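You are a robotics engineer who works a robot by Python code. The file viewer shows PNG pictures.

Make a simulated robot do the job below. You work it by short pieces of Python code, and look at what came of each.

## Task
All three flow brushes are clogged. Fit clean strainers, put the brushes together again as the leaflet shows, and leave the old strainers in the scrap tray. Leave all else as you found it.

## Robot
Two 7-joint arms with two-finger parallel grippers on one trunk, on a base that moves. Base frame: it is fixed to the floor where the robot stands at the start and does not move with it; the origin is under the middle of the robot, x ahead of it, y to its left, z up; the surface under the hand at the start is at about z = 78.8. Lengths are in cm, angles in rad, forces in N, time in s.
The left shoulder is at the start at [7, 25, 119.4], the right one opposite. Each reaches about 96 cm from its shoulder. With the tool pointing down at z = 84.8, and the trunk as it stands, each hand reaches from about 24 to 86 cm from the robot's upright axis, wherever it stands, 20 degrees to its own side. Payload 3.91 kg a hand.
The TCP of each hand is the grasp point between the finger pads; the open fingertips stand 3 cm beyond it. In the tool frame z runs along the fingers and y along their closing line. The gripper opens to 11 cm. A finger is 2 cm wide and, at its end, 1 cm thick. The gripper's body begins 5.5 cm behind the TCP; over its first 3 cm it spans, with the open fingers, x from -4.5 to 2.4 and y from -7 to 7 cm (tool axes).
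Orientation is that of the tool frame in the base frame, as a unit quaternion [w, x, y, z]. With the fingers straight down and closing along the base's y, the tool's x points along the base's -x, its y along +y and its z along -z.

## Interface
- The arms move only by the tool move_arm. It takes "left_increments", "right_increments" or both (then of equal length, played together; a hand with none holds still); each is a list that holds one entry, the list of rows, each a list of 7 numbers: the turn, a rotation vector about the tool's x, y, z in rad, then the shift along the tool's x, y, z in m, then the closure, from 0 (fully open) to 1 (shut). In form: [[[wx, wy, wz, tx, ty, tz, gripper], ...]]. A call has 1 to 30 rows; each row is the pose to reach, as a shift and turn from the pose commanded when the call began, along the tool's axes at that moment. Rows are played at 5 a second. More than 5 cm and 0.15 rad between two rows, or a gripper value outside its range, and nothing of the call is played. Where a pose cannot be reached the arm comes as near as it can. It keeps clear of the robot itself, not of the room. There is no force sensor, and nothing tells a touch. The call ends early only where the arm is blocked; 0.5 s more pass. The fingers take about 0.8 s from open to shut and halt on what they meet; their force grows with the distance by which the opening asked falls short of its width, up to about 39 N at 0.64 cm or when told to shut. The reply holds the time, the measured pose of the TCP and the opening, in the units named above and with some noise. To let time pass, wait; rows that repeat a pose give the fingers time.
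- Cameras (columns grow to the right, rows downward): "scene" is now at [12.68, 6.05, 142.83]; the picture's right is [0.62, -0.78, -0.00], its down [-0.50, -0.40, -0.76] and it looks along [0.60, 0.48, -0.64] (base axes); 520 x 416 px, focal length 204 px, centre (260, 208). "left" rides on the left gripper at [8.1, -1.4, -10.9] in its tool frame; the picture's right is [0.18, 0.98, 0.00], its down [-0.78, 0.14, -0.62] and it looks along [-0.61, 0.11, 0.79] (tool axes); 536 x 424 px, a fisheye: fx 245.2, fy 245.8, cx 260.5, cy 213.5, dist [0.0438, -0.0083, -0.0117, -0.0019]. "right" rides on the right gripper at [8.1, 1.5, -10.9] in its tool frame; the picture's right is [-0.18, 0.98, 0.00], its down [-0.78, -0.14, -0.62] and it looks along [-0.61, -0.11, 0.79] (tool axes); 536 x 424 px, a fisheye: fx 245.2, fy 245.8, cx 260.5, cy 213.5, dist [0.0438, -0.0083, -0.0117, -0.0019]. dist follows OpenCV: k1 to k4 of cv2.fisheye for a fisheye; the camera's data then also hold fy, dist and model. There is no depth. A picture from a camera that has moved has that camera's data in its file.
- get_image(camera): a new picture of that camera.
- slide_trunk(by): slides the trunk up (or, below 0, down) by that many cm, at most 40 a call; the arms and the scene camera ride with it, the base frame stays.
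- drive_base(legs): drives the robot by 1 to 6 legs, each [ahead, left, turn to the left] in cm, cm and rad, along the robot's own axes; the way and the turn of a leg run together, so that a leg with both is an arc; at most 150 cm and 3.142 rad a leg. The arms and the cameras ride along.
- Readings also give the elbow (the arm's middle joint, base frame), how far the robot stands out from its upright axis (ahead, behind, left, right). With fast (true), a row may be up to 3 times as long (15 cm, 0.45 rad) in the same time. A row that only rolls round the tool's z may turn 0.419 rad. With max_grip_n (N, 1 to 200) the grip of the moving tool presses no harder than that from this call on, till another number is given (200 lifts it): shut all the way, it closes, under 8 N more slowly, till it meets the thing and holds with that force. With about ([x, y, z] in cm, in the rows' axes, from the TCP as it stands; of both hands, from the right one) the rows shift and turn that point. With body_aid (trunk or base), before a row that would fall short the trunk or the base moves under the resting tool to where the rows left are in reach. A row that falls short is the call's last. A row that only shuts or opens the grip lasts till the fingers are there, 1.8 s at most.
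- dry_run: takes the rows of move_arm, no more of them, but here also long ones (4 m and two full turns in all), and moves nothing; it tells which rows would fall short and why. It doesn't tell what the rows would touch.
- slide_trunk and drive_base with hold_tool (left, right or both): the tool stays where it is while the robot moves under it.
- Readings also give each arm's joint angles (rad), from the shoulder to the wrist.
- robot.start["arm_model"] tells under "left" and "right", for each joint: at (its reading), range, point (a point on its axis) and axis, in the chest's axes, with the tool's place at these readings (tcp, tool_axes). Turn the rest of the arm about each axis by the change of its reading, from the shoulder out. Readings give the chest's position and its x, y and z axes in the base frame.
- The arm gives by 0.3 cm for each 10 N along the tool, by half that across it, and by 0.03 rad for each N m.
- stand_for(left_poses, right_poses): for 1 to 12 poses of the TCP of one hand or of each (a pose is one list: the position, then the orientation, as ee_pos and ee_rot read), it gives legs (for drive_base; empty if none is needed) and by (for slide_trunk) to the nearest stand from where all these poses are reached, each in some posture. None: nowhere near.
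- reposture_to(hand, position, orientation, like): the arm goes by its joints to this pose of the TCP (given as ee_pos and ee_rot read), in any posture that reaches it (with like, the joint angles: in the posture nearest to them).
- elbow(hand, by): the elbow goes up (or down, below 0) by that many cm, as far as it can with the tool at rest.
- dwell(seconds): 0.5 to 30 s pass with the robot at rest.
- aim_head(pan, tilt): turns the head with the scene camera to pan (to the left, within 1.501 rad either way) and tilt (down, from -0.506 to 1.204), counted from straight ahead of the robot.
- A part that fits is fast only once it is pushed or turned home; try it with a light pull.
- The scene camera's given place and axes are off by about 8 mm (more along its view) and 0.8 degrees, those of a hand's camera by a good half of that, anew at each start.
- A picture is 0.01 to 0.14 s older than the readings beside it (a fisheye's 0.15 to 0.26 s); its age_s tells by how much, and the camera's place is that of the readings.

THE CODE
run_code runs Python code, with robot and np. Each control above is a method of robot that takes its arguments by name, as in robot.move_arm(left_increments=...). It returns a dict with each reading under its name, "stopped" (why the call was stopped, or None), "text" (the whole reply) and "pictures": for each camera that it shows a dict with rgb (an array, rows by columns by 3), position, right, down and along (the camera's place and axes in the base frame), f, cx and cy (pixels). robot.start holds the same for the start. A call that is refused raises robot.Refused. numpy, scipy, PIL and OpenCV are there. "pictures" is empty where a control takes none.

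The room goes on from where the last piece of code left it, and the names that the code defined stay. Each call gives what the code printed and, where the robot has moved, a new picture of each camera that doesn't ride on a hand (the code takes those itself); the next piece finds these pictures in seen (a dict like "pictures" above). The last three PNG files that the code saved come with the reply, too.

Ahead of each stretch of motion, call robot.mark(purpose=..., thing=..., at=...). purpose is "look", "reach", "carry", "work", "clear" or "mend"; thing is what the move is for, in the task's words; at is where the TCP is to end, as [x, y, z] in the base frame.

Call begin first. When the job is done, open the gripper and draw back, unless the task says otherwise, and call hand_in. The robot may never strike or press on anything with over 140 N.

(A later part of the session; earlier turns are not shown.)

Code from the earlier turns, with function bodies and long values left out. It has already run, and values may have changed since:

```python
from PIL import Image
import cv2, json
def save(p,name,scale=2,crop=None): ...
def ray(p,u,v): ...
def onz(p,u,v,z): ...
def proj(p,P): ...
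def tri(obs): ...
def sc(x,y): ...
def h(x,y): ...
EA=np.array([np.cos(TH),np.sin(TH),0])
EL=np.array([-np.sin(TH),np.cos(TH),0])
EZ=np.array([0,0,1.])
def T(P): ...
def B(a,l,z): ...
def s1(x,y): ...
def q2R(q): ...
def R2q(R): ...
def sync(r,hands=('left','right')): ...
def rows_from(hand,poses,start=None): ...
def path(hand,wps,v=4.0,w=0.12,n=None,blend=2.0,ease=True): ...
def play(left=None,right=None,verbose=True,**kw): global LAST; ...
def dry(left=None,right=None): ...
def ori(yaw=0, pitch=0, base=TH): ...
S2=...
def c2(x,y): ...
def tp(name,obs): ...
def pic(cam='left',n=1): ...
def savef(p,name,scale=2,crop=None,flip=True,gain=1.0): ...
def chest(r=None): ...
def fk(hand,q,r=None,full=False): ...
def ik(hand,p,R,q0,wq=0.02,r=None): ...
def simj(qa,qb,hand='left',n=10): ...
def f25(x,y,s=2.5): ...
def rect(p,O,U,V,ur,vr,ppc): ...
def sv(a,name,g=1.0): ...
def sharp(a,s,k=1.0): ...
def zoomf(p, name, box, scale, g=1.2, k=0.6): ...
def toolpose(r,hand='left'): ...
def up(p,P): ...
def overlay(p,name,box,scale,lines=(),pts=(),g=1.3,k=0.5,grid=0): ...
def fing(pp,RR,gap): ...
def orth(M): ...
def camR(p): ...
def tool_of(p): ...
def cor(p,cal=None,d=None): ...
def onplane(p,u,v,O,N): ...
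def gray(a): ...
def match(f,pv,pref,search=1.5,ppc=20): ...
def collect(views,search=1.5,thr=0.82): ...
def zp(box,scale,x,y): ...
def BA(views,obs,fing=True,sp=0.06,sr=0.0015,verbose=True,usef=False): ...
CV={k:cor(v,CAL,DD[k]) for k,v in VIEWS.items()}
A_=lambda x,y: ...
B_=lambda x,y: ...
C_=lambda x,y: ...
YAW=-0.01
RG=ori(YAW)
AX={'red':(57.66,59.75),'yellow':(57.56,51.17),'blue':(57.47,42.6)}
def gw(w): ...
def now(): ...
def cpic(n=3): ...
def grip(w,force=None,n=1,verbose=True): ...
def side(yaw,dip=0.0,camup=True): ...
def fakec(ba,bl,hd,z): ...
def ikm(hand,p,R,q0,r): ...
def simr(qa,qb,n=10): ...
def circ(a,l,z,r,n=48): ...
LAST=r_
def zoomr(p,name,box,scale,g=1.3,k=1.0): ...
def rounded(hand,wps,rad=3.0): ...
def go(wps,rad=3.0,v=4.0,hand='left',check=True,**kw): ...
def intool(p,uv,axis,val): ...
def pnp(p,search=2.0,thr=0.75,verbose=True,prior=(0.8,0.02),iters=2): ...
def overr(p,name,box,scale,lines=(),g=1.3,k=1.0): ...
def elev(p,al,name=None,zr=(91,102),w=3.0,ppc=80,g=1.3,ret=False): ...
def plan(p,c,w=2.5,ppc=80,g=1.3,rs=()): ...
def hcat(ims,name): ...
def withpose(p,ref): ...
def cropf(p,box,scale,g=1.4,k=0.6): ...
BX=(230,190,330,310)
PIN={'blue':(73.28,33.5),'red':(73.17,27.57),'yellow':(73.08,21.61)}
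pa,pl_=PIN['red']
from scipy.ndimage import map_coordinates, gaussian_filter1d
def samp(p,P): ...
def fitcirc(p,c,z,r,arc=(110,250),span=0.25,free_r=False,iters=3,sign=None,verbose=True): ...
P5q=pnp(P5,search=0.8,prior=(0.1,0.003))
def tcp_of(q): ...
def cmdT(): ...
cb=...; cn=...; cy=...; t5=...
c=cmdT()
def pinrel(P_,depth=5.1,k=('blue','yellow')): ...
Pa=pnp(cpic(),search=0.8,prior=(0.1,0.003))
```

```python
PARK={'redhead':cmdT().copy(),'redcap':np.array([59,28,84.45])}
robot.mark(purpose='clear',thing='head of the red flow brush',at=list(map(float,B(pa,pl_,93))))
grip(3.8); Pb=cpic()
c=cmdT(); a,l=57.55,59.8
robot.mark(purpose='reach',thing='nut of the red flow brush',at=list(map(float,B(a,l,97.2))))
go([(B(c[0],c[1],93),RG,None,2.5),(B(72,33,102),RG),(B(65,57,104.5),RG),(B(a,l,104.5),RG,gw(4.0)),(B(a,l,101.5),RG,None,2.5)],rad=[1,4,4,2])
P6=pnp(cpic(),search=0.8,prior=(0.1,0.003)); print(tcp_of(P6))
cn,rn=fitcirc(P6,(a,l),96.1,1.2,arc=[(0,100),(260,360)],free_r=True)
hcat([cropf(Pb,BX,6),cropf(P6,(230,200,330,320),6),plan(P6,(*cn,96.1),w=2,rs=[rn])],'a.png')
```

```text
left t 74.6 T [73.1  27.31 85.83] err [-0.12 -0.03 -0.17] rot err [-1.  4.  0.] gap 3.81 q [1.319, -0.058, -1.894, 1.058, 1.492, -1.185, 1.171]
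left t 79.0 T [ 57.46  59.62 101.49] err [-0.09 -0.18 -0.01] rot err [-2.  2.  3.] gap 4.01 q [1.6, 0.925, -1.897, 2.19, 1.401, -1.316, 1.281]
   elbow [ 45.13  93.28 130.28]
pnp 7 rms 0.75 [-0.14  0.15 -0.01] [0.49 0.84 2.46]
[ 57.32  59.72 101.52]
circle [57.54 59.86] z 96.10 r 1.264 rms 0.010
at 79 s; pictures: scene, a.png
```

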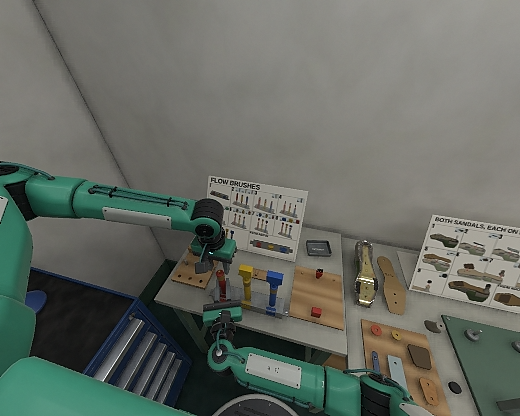

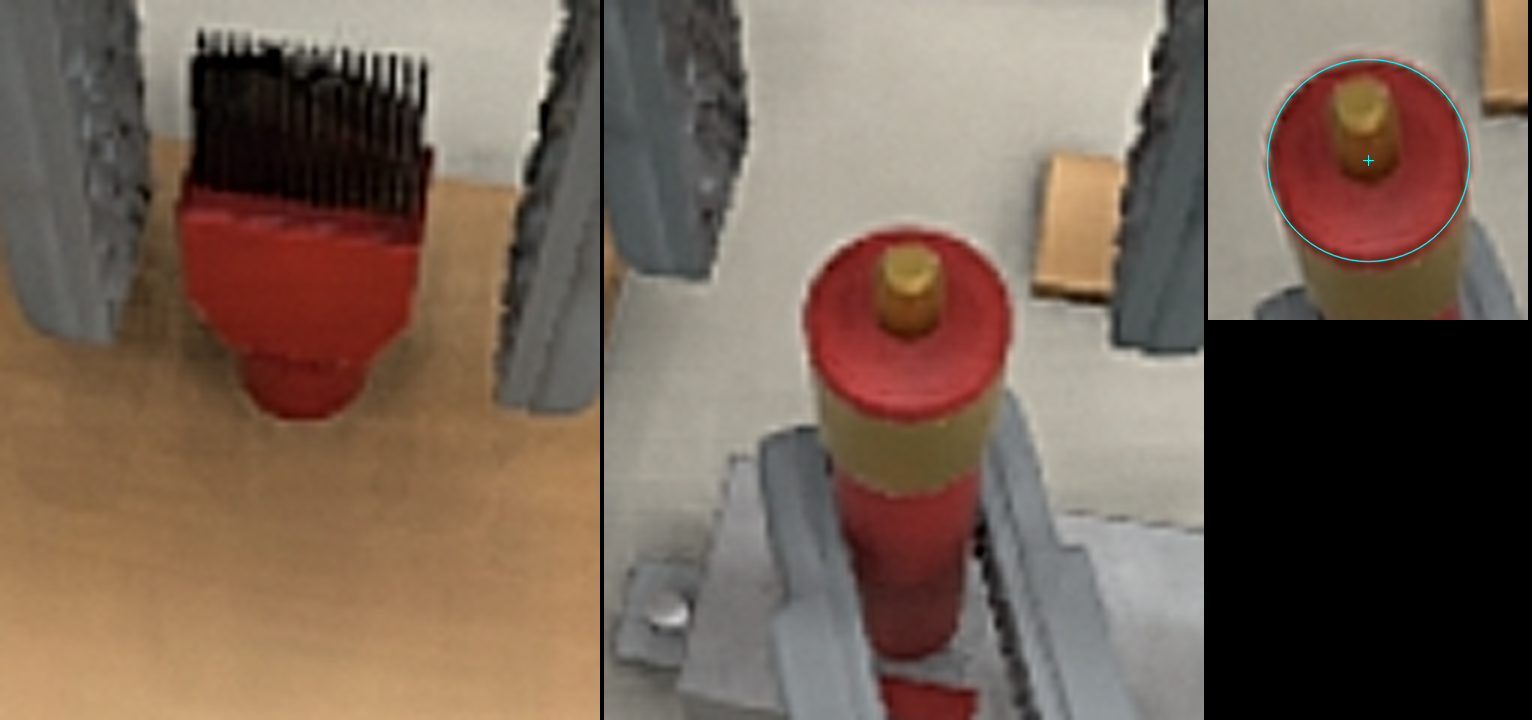

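```python
ZN=97.1; a,l=57.62,59.8
go([(B(a,l,ZN),RG,gw(3.8))],v=2.0)
Pa=cpic(); grip(0,30); Pb=cpic(); Ra=pnp(pic('right',3))
robot.mark(purpose='work',thing='nut of the red flow brush (pull off)',at=list(map(float,B(a,l,ZN+0.9))))
play(left=path('left',[(B(a,l,ZN+0.9),RG)],v=0.3,ease=False)); print('right',T(LAST['right_ee_pos']),LAST['right_finger_gap'])
Rb=pnp(pic('right',3)); Pc=cpic()
hcat([elev(Ra,AX['red']),elev(Rb,AX['red'])],'a.png')
hcat([cropf(p_,BX,5) for p_ in (Pa,Pb,Pc)],'b.png')
```

```text
left t 80.3 T [57.65 59.66 97.23] err [ 0.03 -0.14  0.13] rot err [-0.  2.  0.] gap 3.81 q [1.541, 0.904, -1.95, 2.147, 1.325, -1.246, 1.285]
   elbow [ 45.78  92.63 128.53]
left t 81.2 T [57.63 59.71 97.22] err [ 0.01 -0.09  0.12] rot err [4. 1. 1.] gap 2.4 q [1.541, 0.906, -1.95, 2.149, 1.323, -1.246, 1.285]
pnp 18 rms 0.19 [-0.32 -0.66  0.61] [ 4.45 16.71 -4.78]
left t 82.4 T [57.63 59.77 97.5 ] err [ 0.01 -0.03 -0.5 ] rot err [ 2. -2.  1.] gap 2.4 q [1.545, 0.911, -1.944, 2.155, 1.326, -1.251, 1.286]
right [56.3  59.32 89.6 ] 2.04
pnp 20 rms 0.21 [-0.27 -0.57  0.55] [ 2.78 17.28 -6.05]
at 82 s; pictures: scene, a.png, b.png
```

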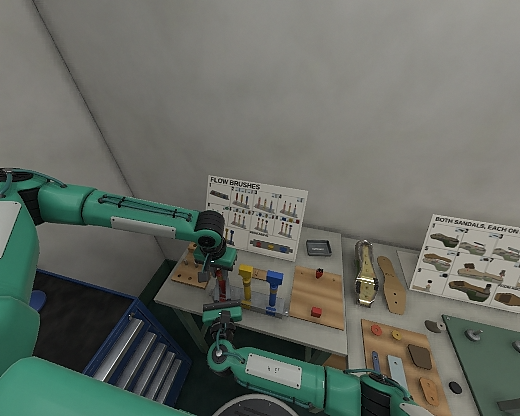

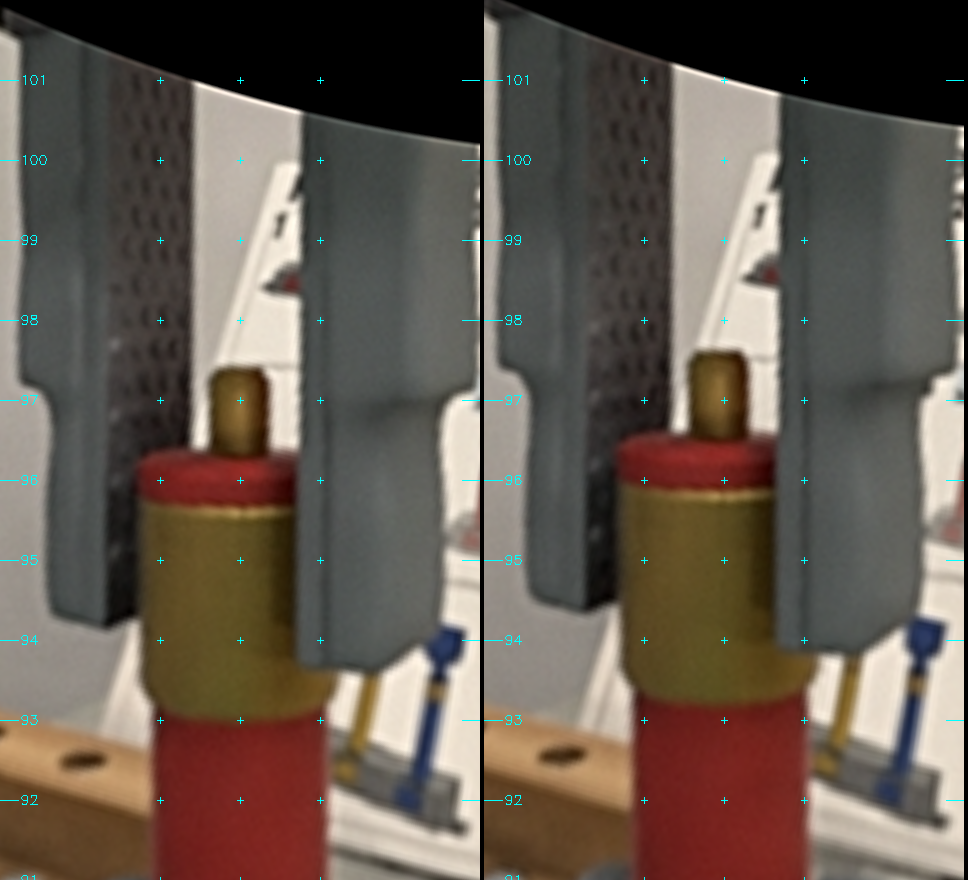

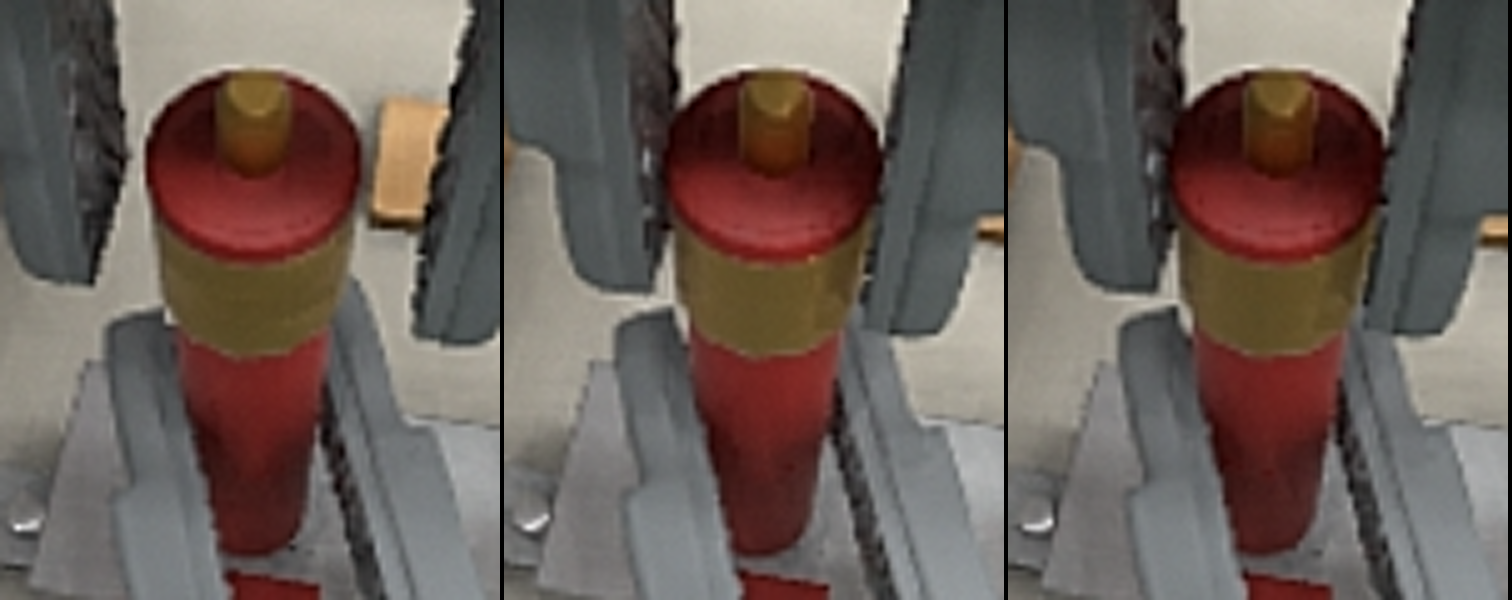

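```python
def twist(a,l,z0,z1,y0,y1,step=0.25,g=1):
    n=max(2,int(np.ceil(abs(y1-y0)/step))); return [(B(a,l,z0+(z1-z0)*i/n),ori(YAW+y0+(y1-y0)*i/n),g) for i in range(1,n+1)]
robot.mark(purpose='work',thing='nut of the red flow brush (turn loose)',at=list(map(float,B(a,l,ZN+0.4))))
pl=[(B(a,l,ZN+0.45),RG,1)]+twist(a,l,ZN+0.45,ZN+0.45,0,0.8,0.14); d=dry(left=pl)
play(left=pl); print('right',T(LAST['right_ee_pos']),LAST['right_finger_gap'],LAST['right_ee_rot'])
Rc_=pnp(pic('right',3)); Pd=cpic()
hcat([elev(Rb,AX['red'],zr=(86,102),ppc=60),elev(Rc_,AX['red'],zr=(86,102),ppc=60)],'a.png')
hcat([cropf(p_,(230,190,330,330),7) for p_ in (Pc,Pd)],'b.png')
```

```text
every row is in reach
left t 84.3 T [57.66 59.72 97.33] err [ 0.04 -0.08 -0.22] rot err [-4.  2.  1.] gap 2.34 q [1.503, 0.92, -1.885, 2.155, 1.325, -1.292, 2.077]
right [56.37 59.24 89.15] 2.04 [-0.25, 0.658, 0.251, 0.664]
pnp 20 rms 0.23 [-0.37 -0.54  0.52] [ 4.93 14.63 -5.97]
at 84 s; pictures: scene, a.png, b.png
```

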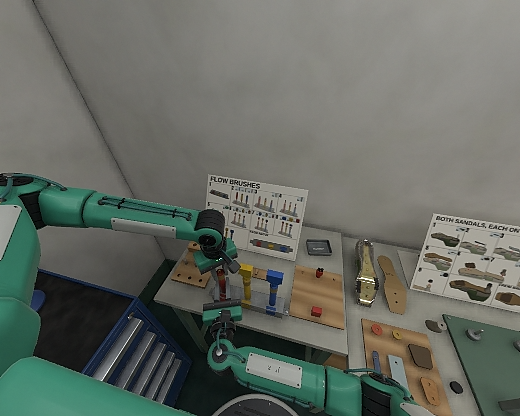

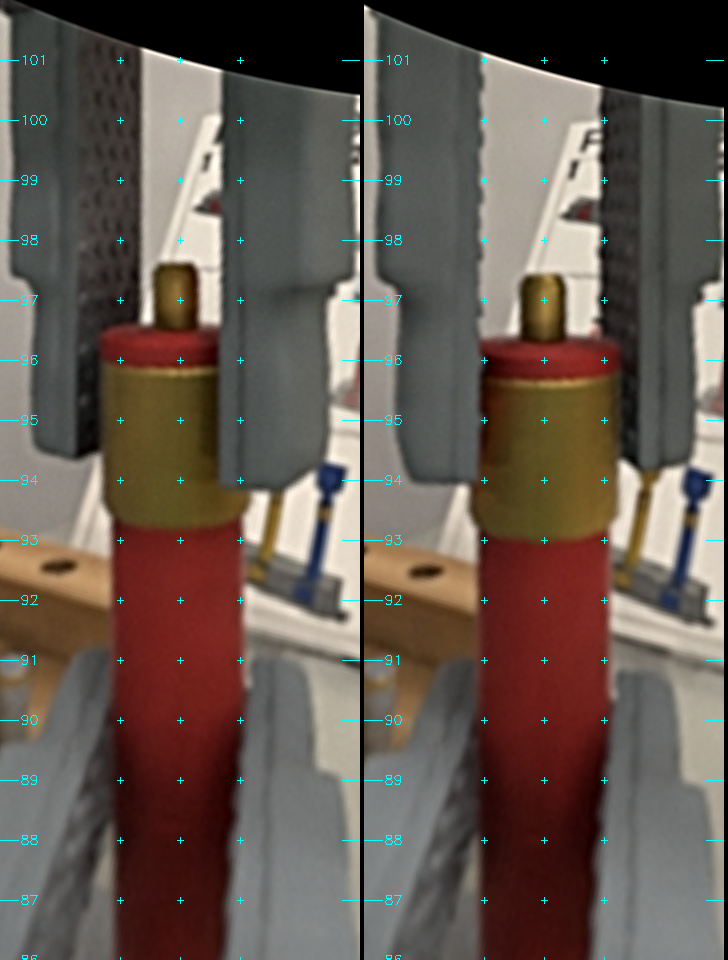

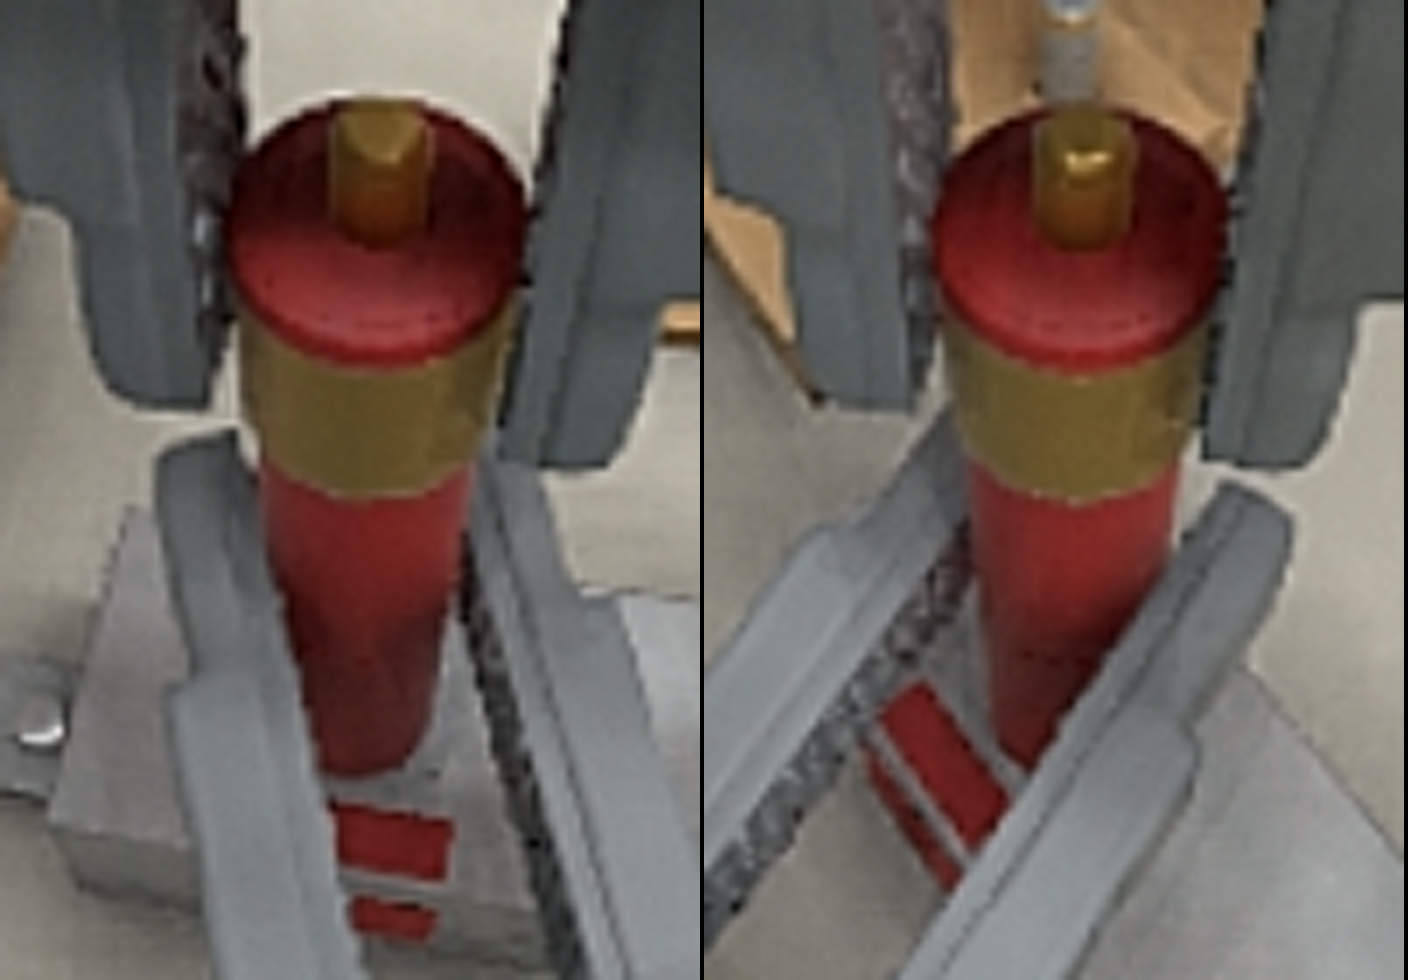

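```python
def prof(p,ref,al,zr=(86,98),w=0.45,ppc=100):
    q=dict(ref); q['rgb']=p['rgb']
    c=B(al[0],al[1],0); n=c-np.array(q['position']); n[2]=0; n/=np.linalg.norm(n); Uu=np.cross(n,EZ)
    im=rect(q,c+EZ*zr[1],Uu,-EZ,(-w,w),(0,zr[1]-zr[0]),ppc); v=im.mean(1); z=zr[1]-np.arange(len(v))/ppc
    return z,v
def edges(p,ref,al,wins,**kw):
    z,v=prof(p,ref,al,**kw); g=np.linalg.norm(gaussian_filter1d(v,3,axis=0,order=1),axis=1); out=[]
    for z0,z1 in wins:
        m=(z>z0)&(z<z1); gg=g[m]; w=np.maximum(0,gg-0.5*gg.max()); out.append((z[m]*w).sum()/w.sum())
    return np.array(out)
for nm,p_ in (('gripped',Ra),('pulled',Rb),('turned',Rc_)): print(nm,np.round(edges(p_,Ra,AX['red'],[(92.6,93.5),(95.3,96.0)]),3).tolist())
ims=[]
for p_ in (Ra,Rb,Rc_):
    q=dict(Ra); q['rgb']=p_['rgb']; ims.append(elev(q,AX['red'],zr=(85,94),w=1.8,ppc=110,g=2.2))
hcat(ims,'a.png')
```

```text
gripped [92.998, 95.635]
pulled [93.0, 95.632]
turned [92.994, 95.637]
at 84 s; pictures: a.png
```

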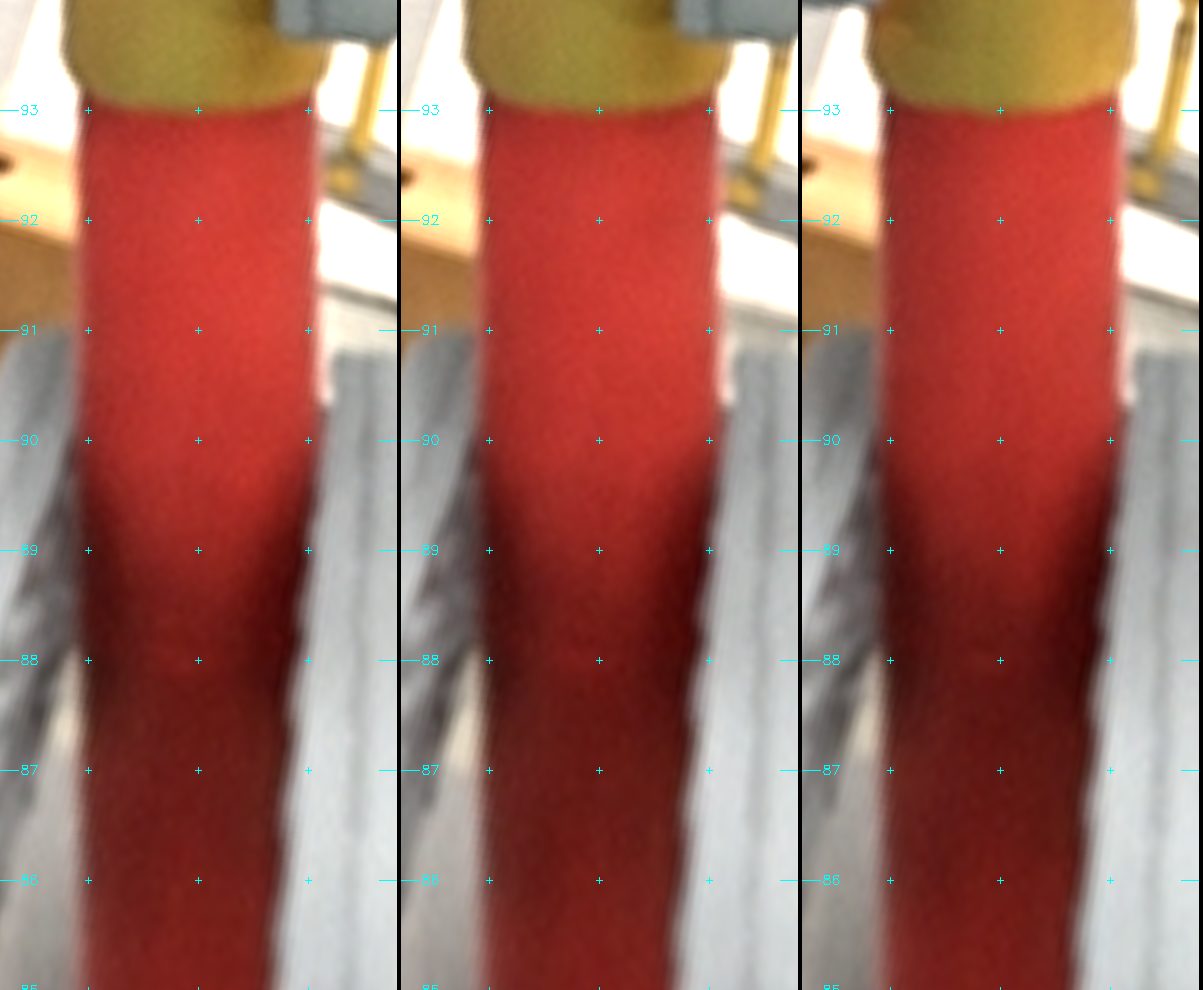

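```python
Rt8=ori(YAW+0.8)
robot.mark(purpose='work',thing='nut of the red flow brush (pull off)',at=list(map(float,B(a,l,ZN+1.6))))
play(left=path('left',[(B(a,l,ZN+1.6),Rt8)],v=0.3,ease=False)); print('right',T(LAST['right_ee_pos']),LAST['right_finger_gap'])
Rd=pnp(pic('right',3)); Pe=cpic()
print(np.round(edges(Rd,Ra,AX['red'],[(92.6,93.5),(95.3,96.0)]),3).tolist())
hcat([elev(Rd,AX['red']),cropf(Pe,(230,190,330,330),6)],'a.png')
```

```text
left t 85.6 T [57.57 59.71 98.01] err [-0.05 -0.09 -0.69] rot err [-1.  2.  1.] gap 2.35 q [1.52, 0.922, -1.894, 2.161, 1.335, -1.288, 2.075]
right [56.48 59.11 89.85] 2.04
pnp 20 rms 0.19 [-0.31 -0.44  0.52] [ 5.34 14.35 -6.52]
[93.016, 95.659]
at 86 s; pictures: scene, a.png
```

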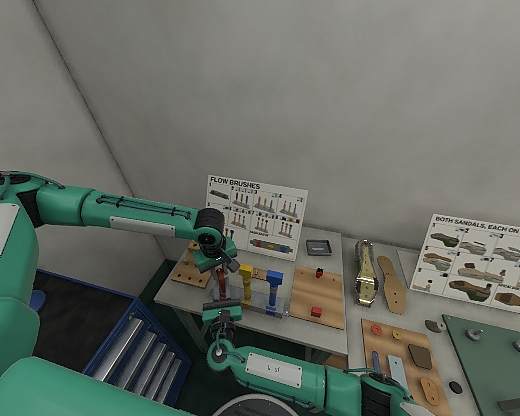

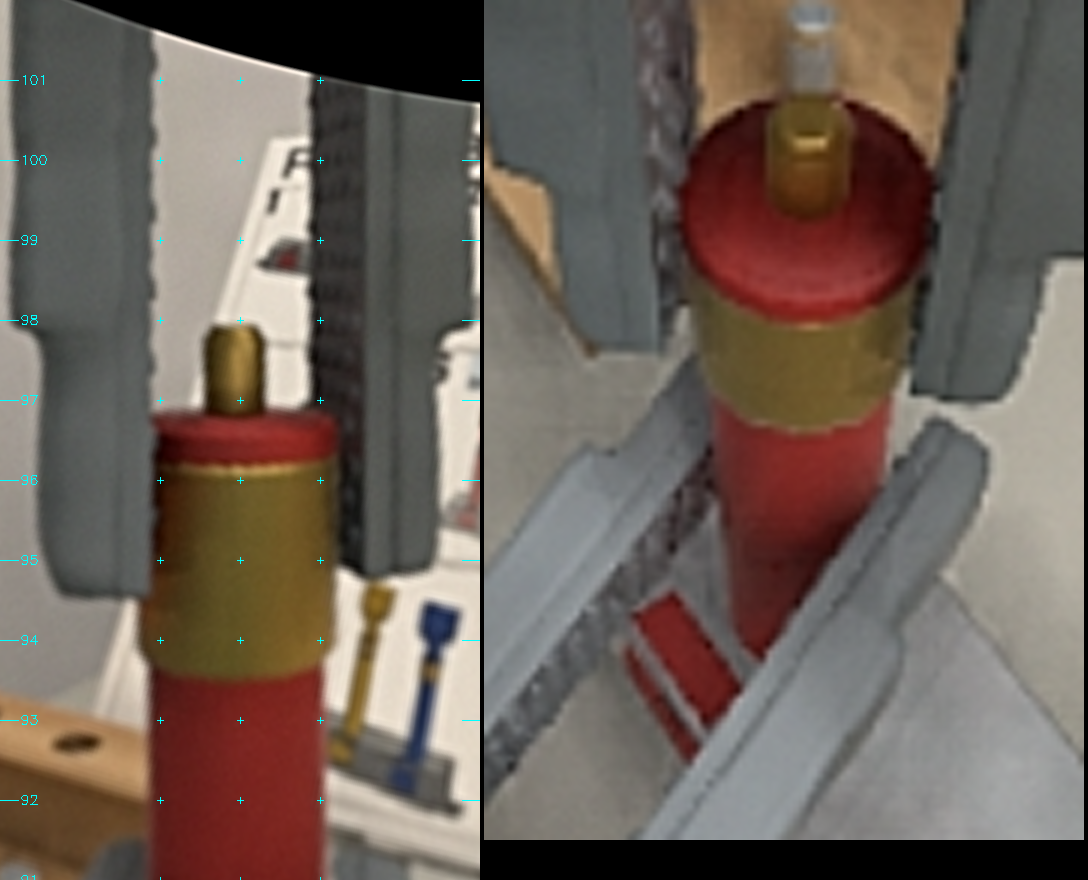

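```python
play(left=path('left',[(B(a,l,ZN+0.25),Rt8)],v=0.6,ease=False)); print('right',T(LAST['right_ee_pos']),LAST['right_finger_gap'])
Re=pnp(pic('right',24)); Pf=cor(pic('left',24))
def unwrap(p,al,r,zr,ang=None,half=70,ppc=90):
    c=B(al[0],al[1],0); n=np.array(p['position'])-c; a0=np.arctan2(n@EL,n@EA) if ang is None else ang
    th=a0+np.arange(-np.radians(half),np.radians(half),1/(ppc*r)); zs=np.arange(zr[1],zr[0],-1/ppc)
    P=c+r*(np.cos(th)[None,:,None]*EA+np.sin(th)[None,:,None]*EL)+zs[:,None,None]*EZ
    uv=proj(p,P).astype(np.float32); return cv2.remap(np.asarray(p['rgb'],np.float32),uv[...,0],uv[...,1],cv2.INTER_CUBIC)
def hp(im,s=25,k=12):
    g=im.sum(2); g=cv2.GaussianBlur(g,(0,0),2); b=cv2.GaussianBlur(g,(0,0),s); o=np.clip(128+k*100*(g-b)/b,0,255).astype(np.uint8); return np.dstack([o]*3)
axr=(57.55,59.82)
hcat([hp(unwrap(Re,axr,1.05,(85.5,96))),hp(unwrap(Pf,axr,1.05,(85.5,96))),cropf(Pf,(240,195,320,315),8,1.8,1.0)],'a.png')
hcat([cropf(CV['L4'],(115,215,200,270),14,1.3,1.0)],'b.png')
hcat([cropf(CV['L4'],(190,300,275,400),12,1.3,1.0)],'c.png')
```

```text
left t 86.4 T [57.65 59.62 97.52] err [ 0.03 -0.18  0.17] rot err [-4.  2.  1.] gap 2.36 q [1.51, 0.915, -1.894, 2.15, 1.328, -1.286, 2.075]
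right [56.48 59.22 89.28] 2.04
pnp 19 rms 0.21 [-0.39 -0.61  0.53] [ 2.88 14.41 -6.21]
at 86 s; pictures: scene, a.png, b.png, c.png
```

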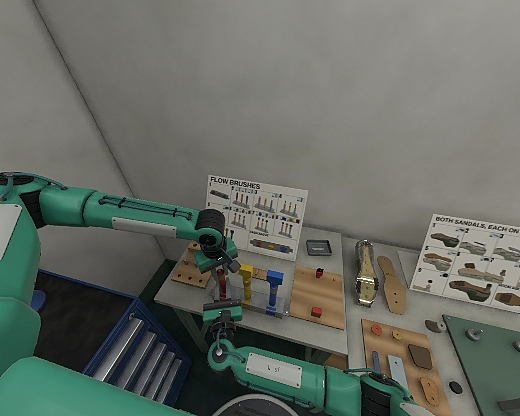

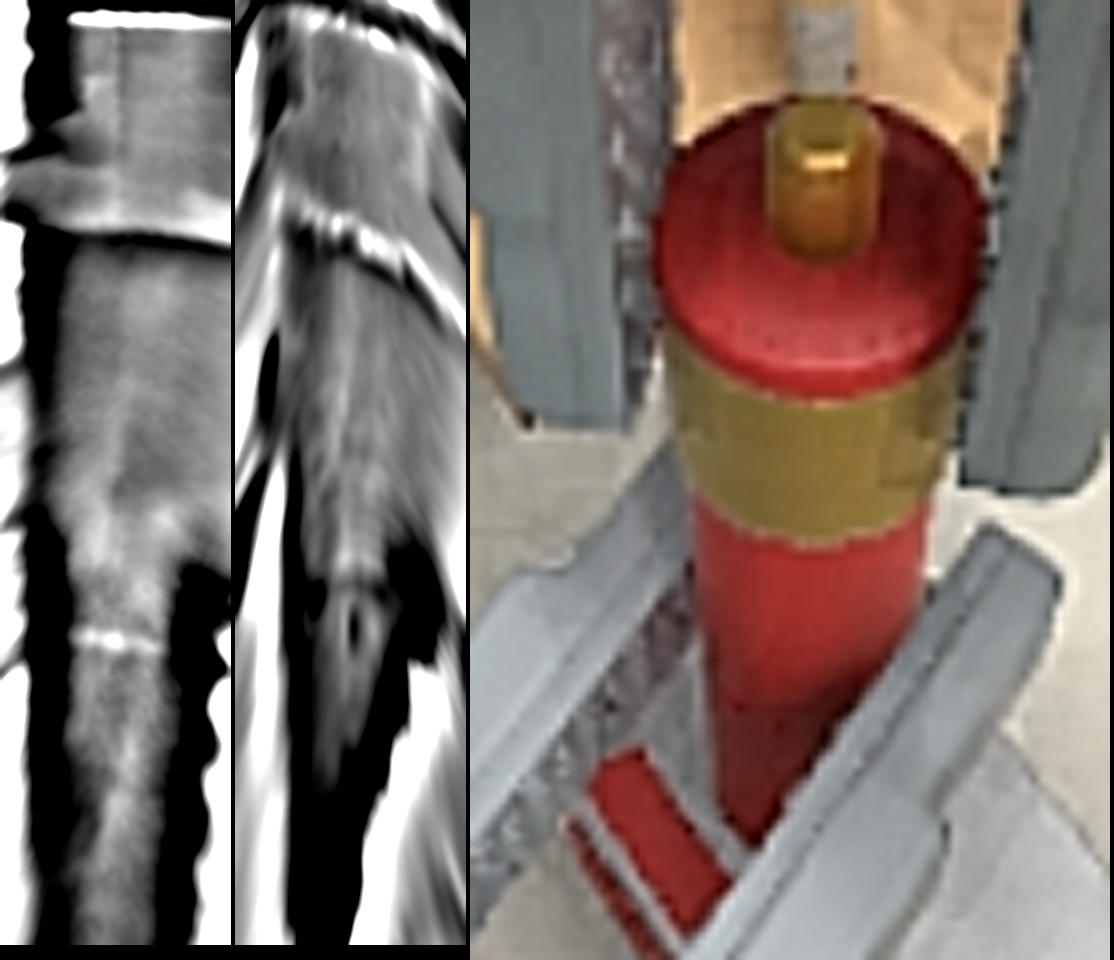

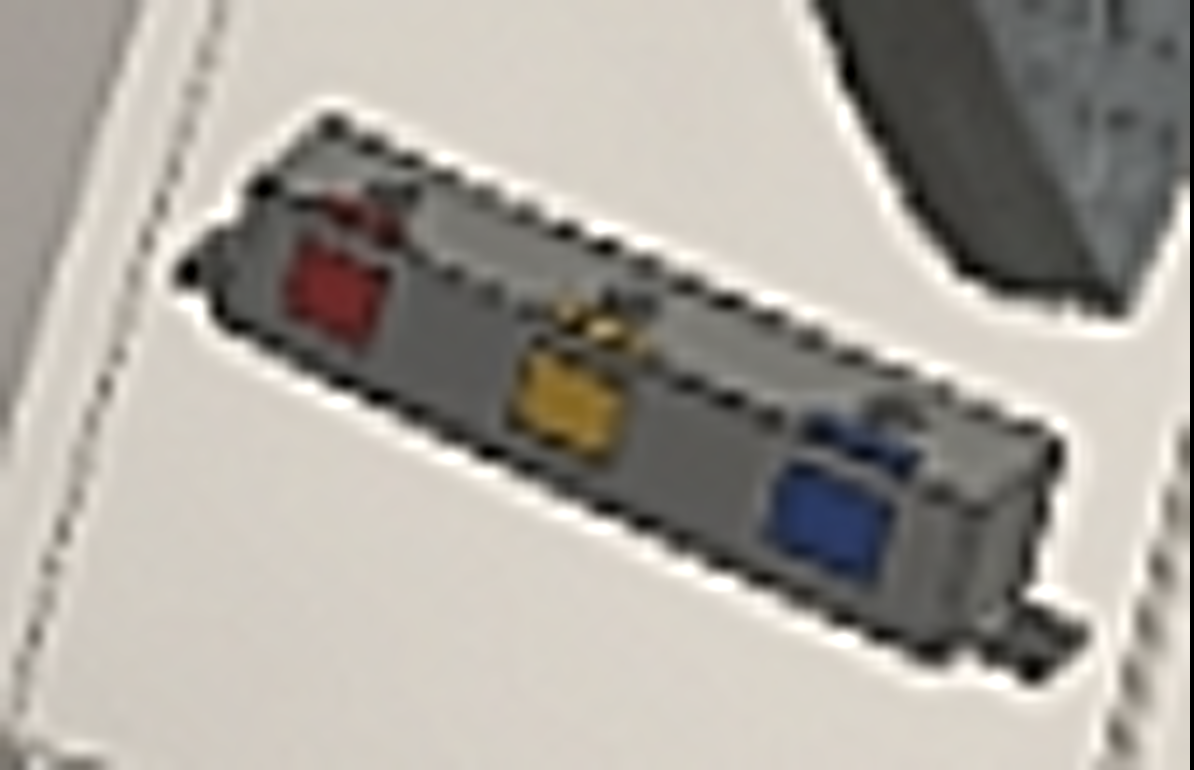

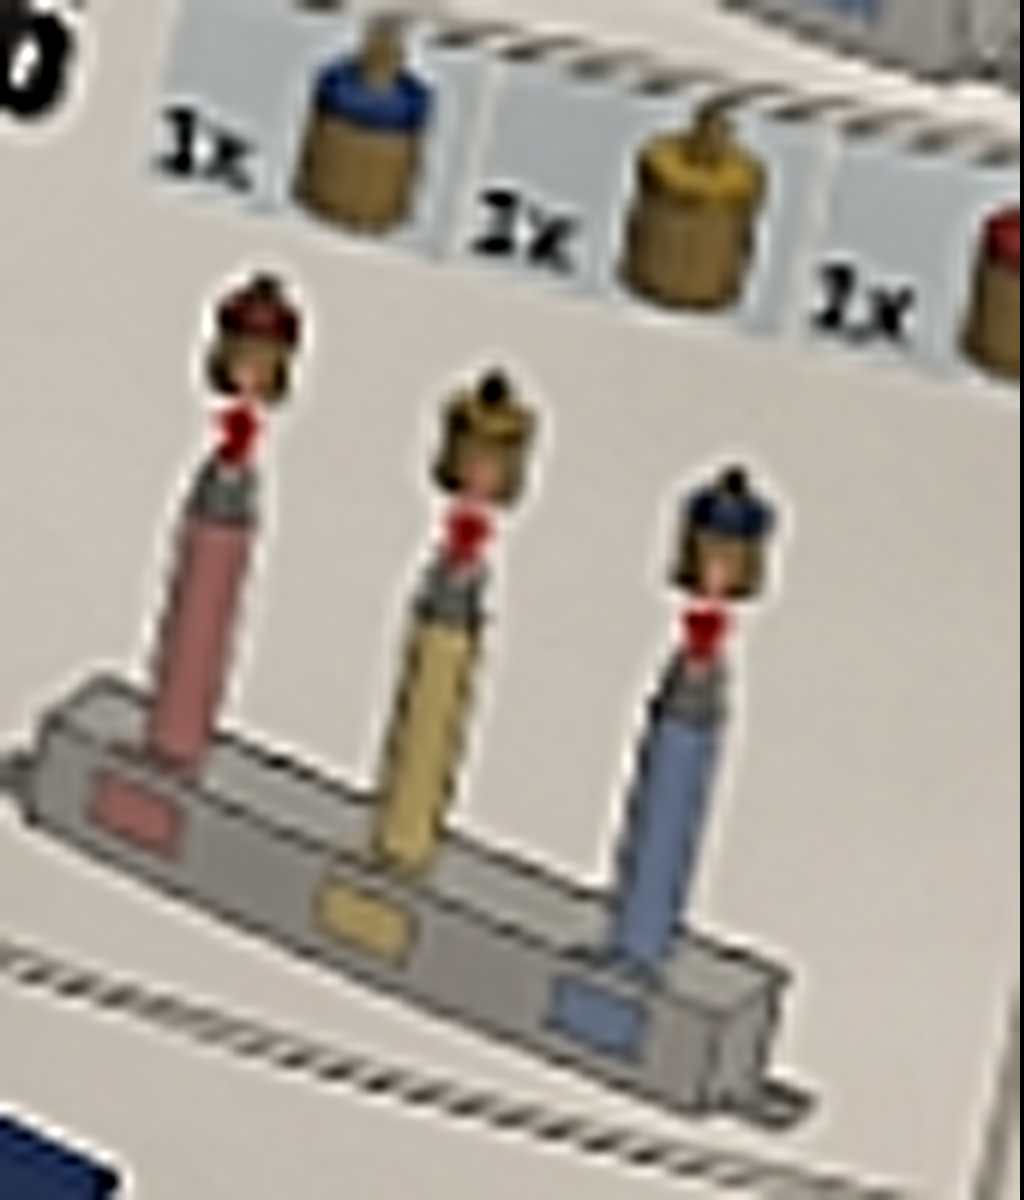

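```python
robot.mark(purpose='work',thing='nut of the red flow brush (turn loose)',at=list(map(float,B(a,l,ZN+0.7))))
pl=[(B(a,l,ZN+0.6),ori(YAW+0.85),1)]+twist(a,l,ZN+0.6,ZN+0.7,0.85,1.62,0.14); d=dry(left=pl)
play(left=pl); print('right',T(LAST['right_ee_pos']),LAST['right_finger_gap'],LAST['right_ee_rot'])
Rf=pnp(pic('right',24)); Pg=cor(pic('left',24))
print(np.round(edges(Re,Ra,AX['red'],[(92.6,93.5),(95.3,96.0)]),3).tolist(),np.round(edges(Rf,Ra,AX['red'],[(92.6,93.5),(95.3,96.0)]),3).tolist())
q=dict(Re); q['rgb']=Rf['rgb']
hcat([hp(unwrap(Re,axr,1.05,(85.5,96))),hp(unwrap(q,axr,1.05,(85.5,96))),elev(Rf,AX['red'])],'a.png')
hcat([cropf(Pf,(240,195,320,315),8,1.8,1.0),cropf(Pg,(240,195,320,315),8,1.8,1.0)],'b.png')
```

```text
every row is in reach
left t 88.2 T [57.63 59.64 97.57] err [ 0.01 -0.16 -0.23] rot err [-5.  3.  1.] gap 2.36 q [1.44, 0.927, -1.82, 2.147, 1.309, -1.319, 2.878]
right [56.39 59.27 89.22] 2.04 [-0.248, 0.659, 0.251, 0.664]
pnp 21 rms 0.21 [-0.25 -0.6   0.52] [ 5.83 13.22 -5.28]
[93.028, 95.667] [93.037, 95.61]
at 88 s; pictures: scene, a.png, b.png
```

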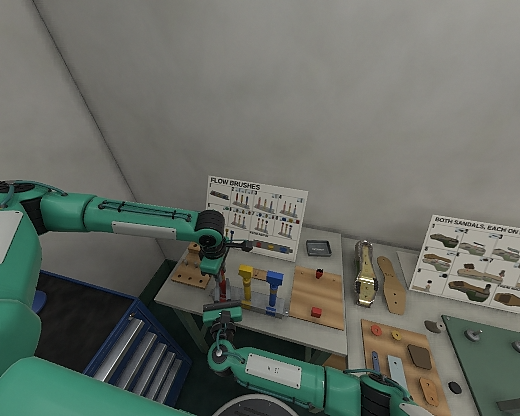

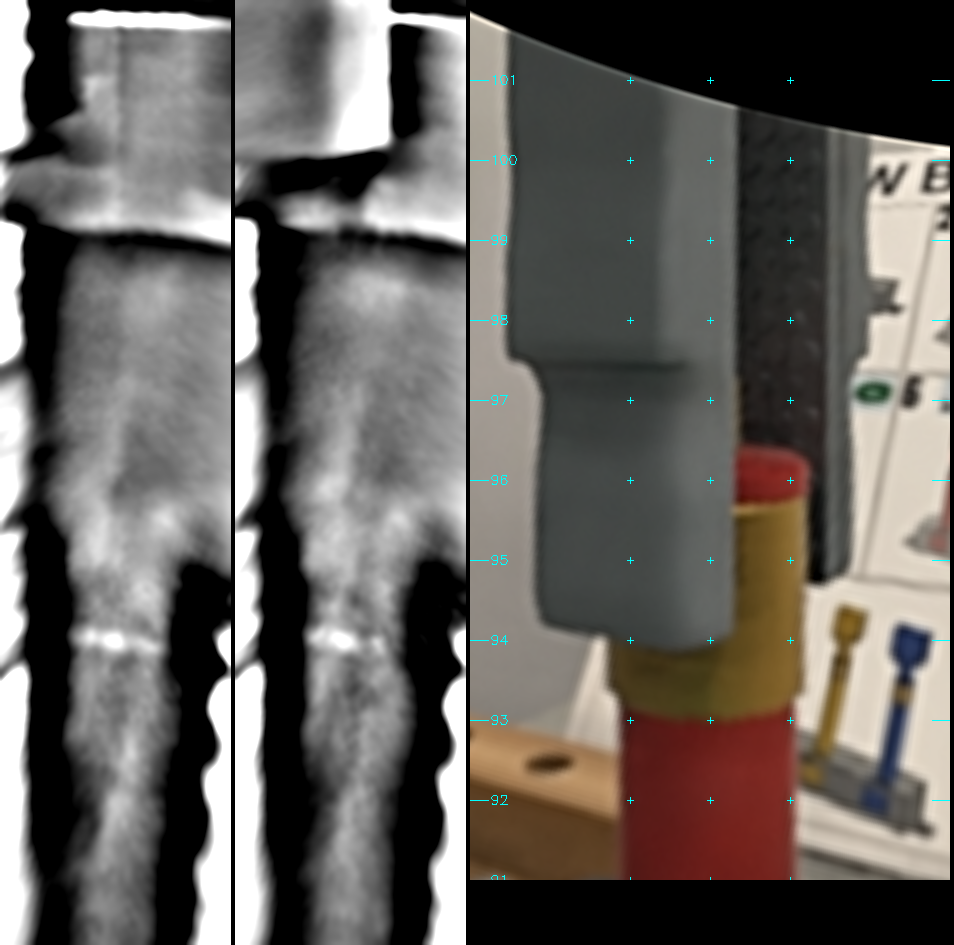

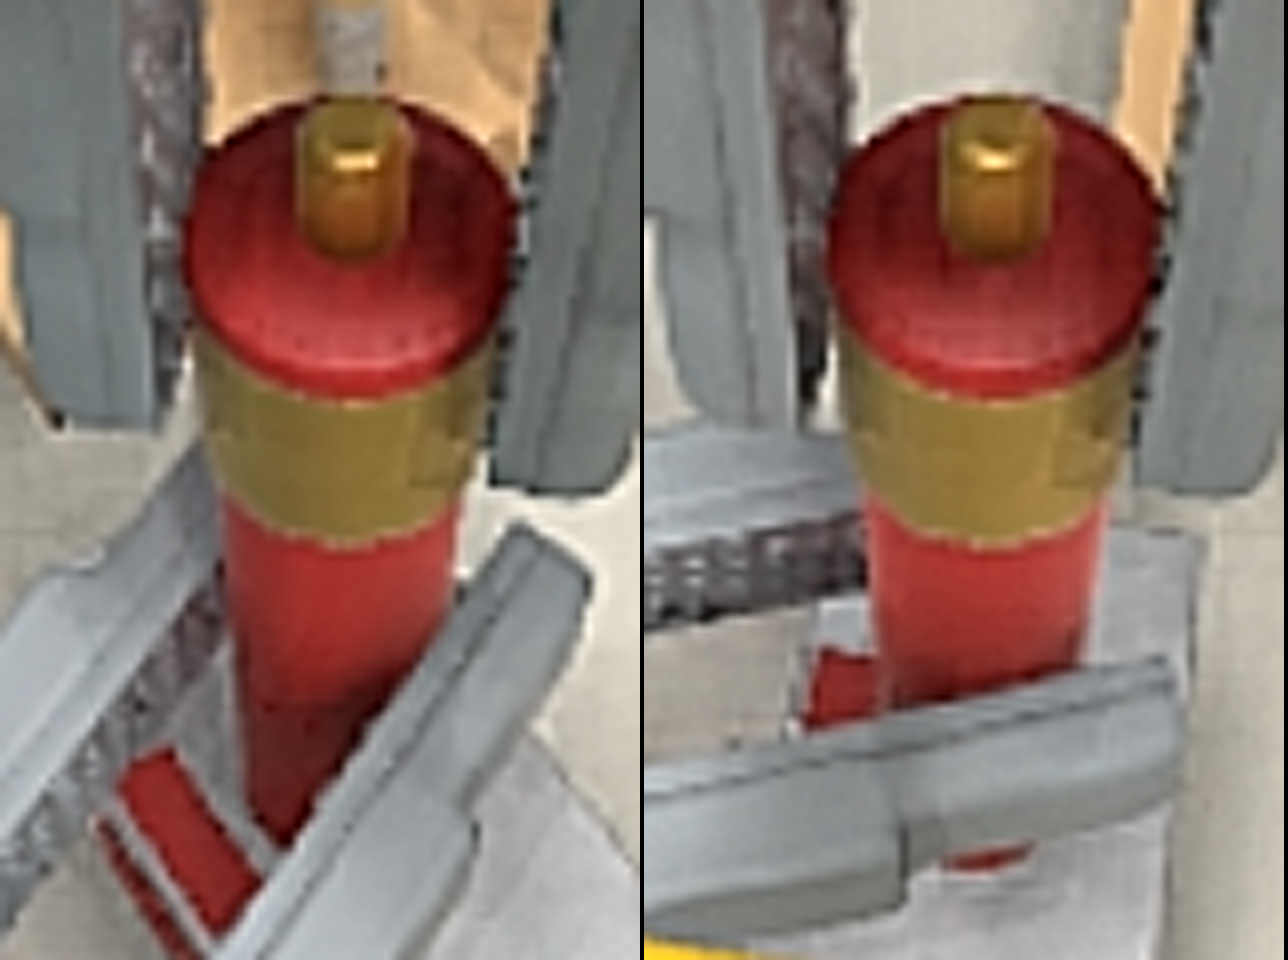

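```python
def seam(p,ref=None):
    q=dict(Ra); q['rgb']=p['rgb']
    z,v=prof(p,Ra,(57.5,59.85),zr=(86,94),w=0.3); g=v.sum(1); g=gaussian_filter1d(g,3)/gaussian_filter1d(g,20)-1
    m=(z>87.3)&(z<88.6); w=np.maximum(0,g[m]-0.5*g[m].max()); return (z[m]*w).sum()/w.sum(),g[m].max()
for nm,p_ in (('gripped',Ra),('pulled',Rb),('turned',Rc_),('pulled2',Rd),('relaxed',Re),('turned2',Rf)):
    print(nm,np.round(seam(p_),3).tolist(),np.round(edges(p_,Ra,AX['red'],[(92.6,93.5)]),3).tolist(),'cam',T(p_['position']))
zoomf(dict(rgb=S2['rgb'][::-1,::-1]),'a.png',(405,160,520,255),10,1.2)
```

```text
gripped [88.05, 0.037] [92.998] cam [46.4  53.27 97.88]
pulled [88.066, 0.047] [93.0] cam [46.32 53.32 98.01]
turned [88.046, 0.04] [92.994] cam [46.39 53.28 97.85]
pulled2 [88.068, 0.042] [93.016] cam [46.3  53.34 98.26]
relaxed [88.08, 0.039] [93.028] cam [46.48 53.33 97.83]
turned2 [88.061, 0.031] [93.037] cam [46.37 53.33 97.82]
at 88 s; pictures: a.png
```

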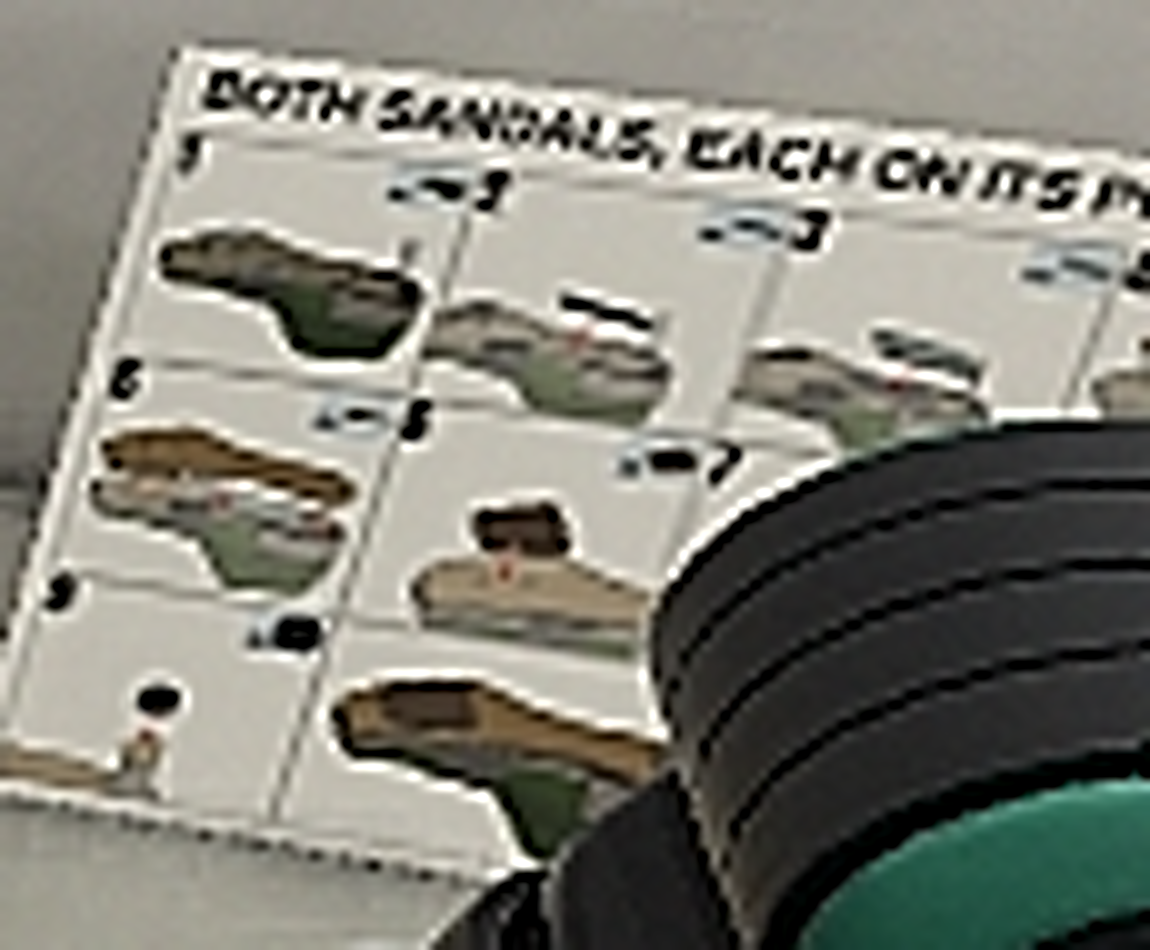

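```python
Rq=ori(YAW+1.62)
grip(0,200,verbose=True)
robot.mark(purpose='work',thing='nut of the red flow brush (pull off)',at=list(map(float,B(a,l,ZN+2.4))))
for dz in (1.7,2.4):
    play(left=path('left',[(B(a,l,ZN+dz),Rq)],v=0.35,ease=False)); print('   right',T(LAST['right_ee_pos']),LAST['right_finger_gap'])
    if LAST['left_ee_pos'][2]>ZN+dz-0.3: break
Rg=pnp(pic('right',3)); Ph=cpic()
hcat([elev(Rg,AX['red']),cropf(Ph,(230,190,330,330),6)],'a.png')
```

```text
left t 88.6 T [57.61 59.62 97.56] err [-0.01 -0.18 -0.24] rot err [0. 0. 2.] gap 2.34 q [1.44, 0.927, -1.82, 2.15, 1.304, -1.321, 2.883]
left t 89.5 T [57.59 59.74 98.11] err [-0.03 -0.06 -0.69] rot err [6. 1. 4.] gap 2.34 q [1.447, 0.932, -1.815, 2.159, 1.306, -1.33, 2.887]
   right [56.41 59.16 89.65] 2.04
left t 90.5 T [57.59 59.79 98.42] err [-0.03 -0.01 -1.08] rot err [6. 1. 4.] gap 2.34 q [1.452, 0.934, -1.808, 2.164, 1.312, -1.337, 2.885]
   right [56.4  59.21 90.11] 2.04
pnp 23 rms 0.20 [-0.31 -0.66  0.44] [ 8.32 17.55 -4.51]
at 91 s; pictures: scene, a.png
```

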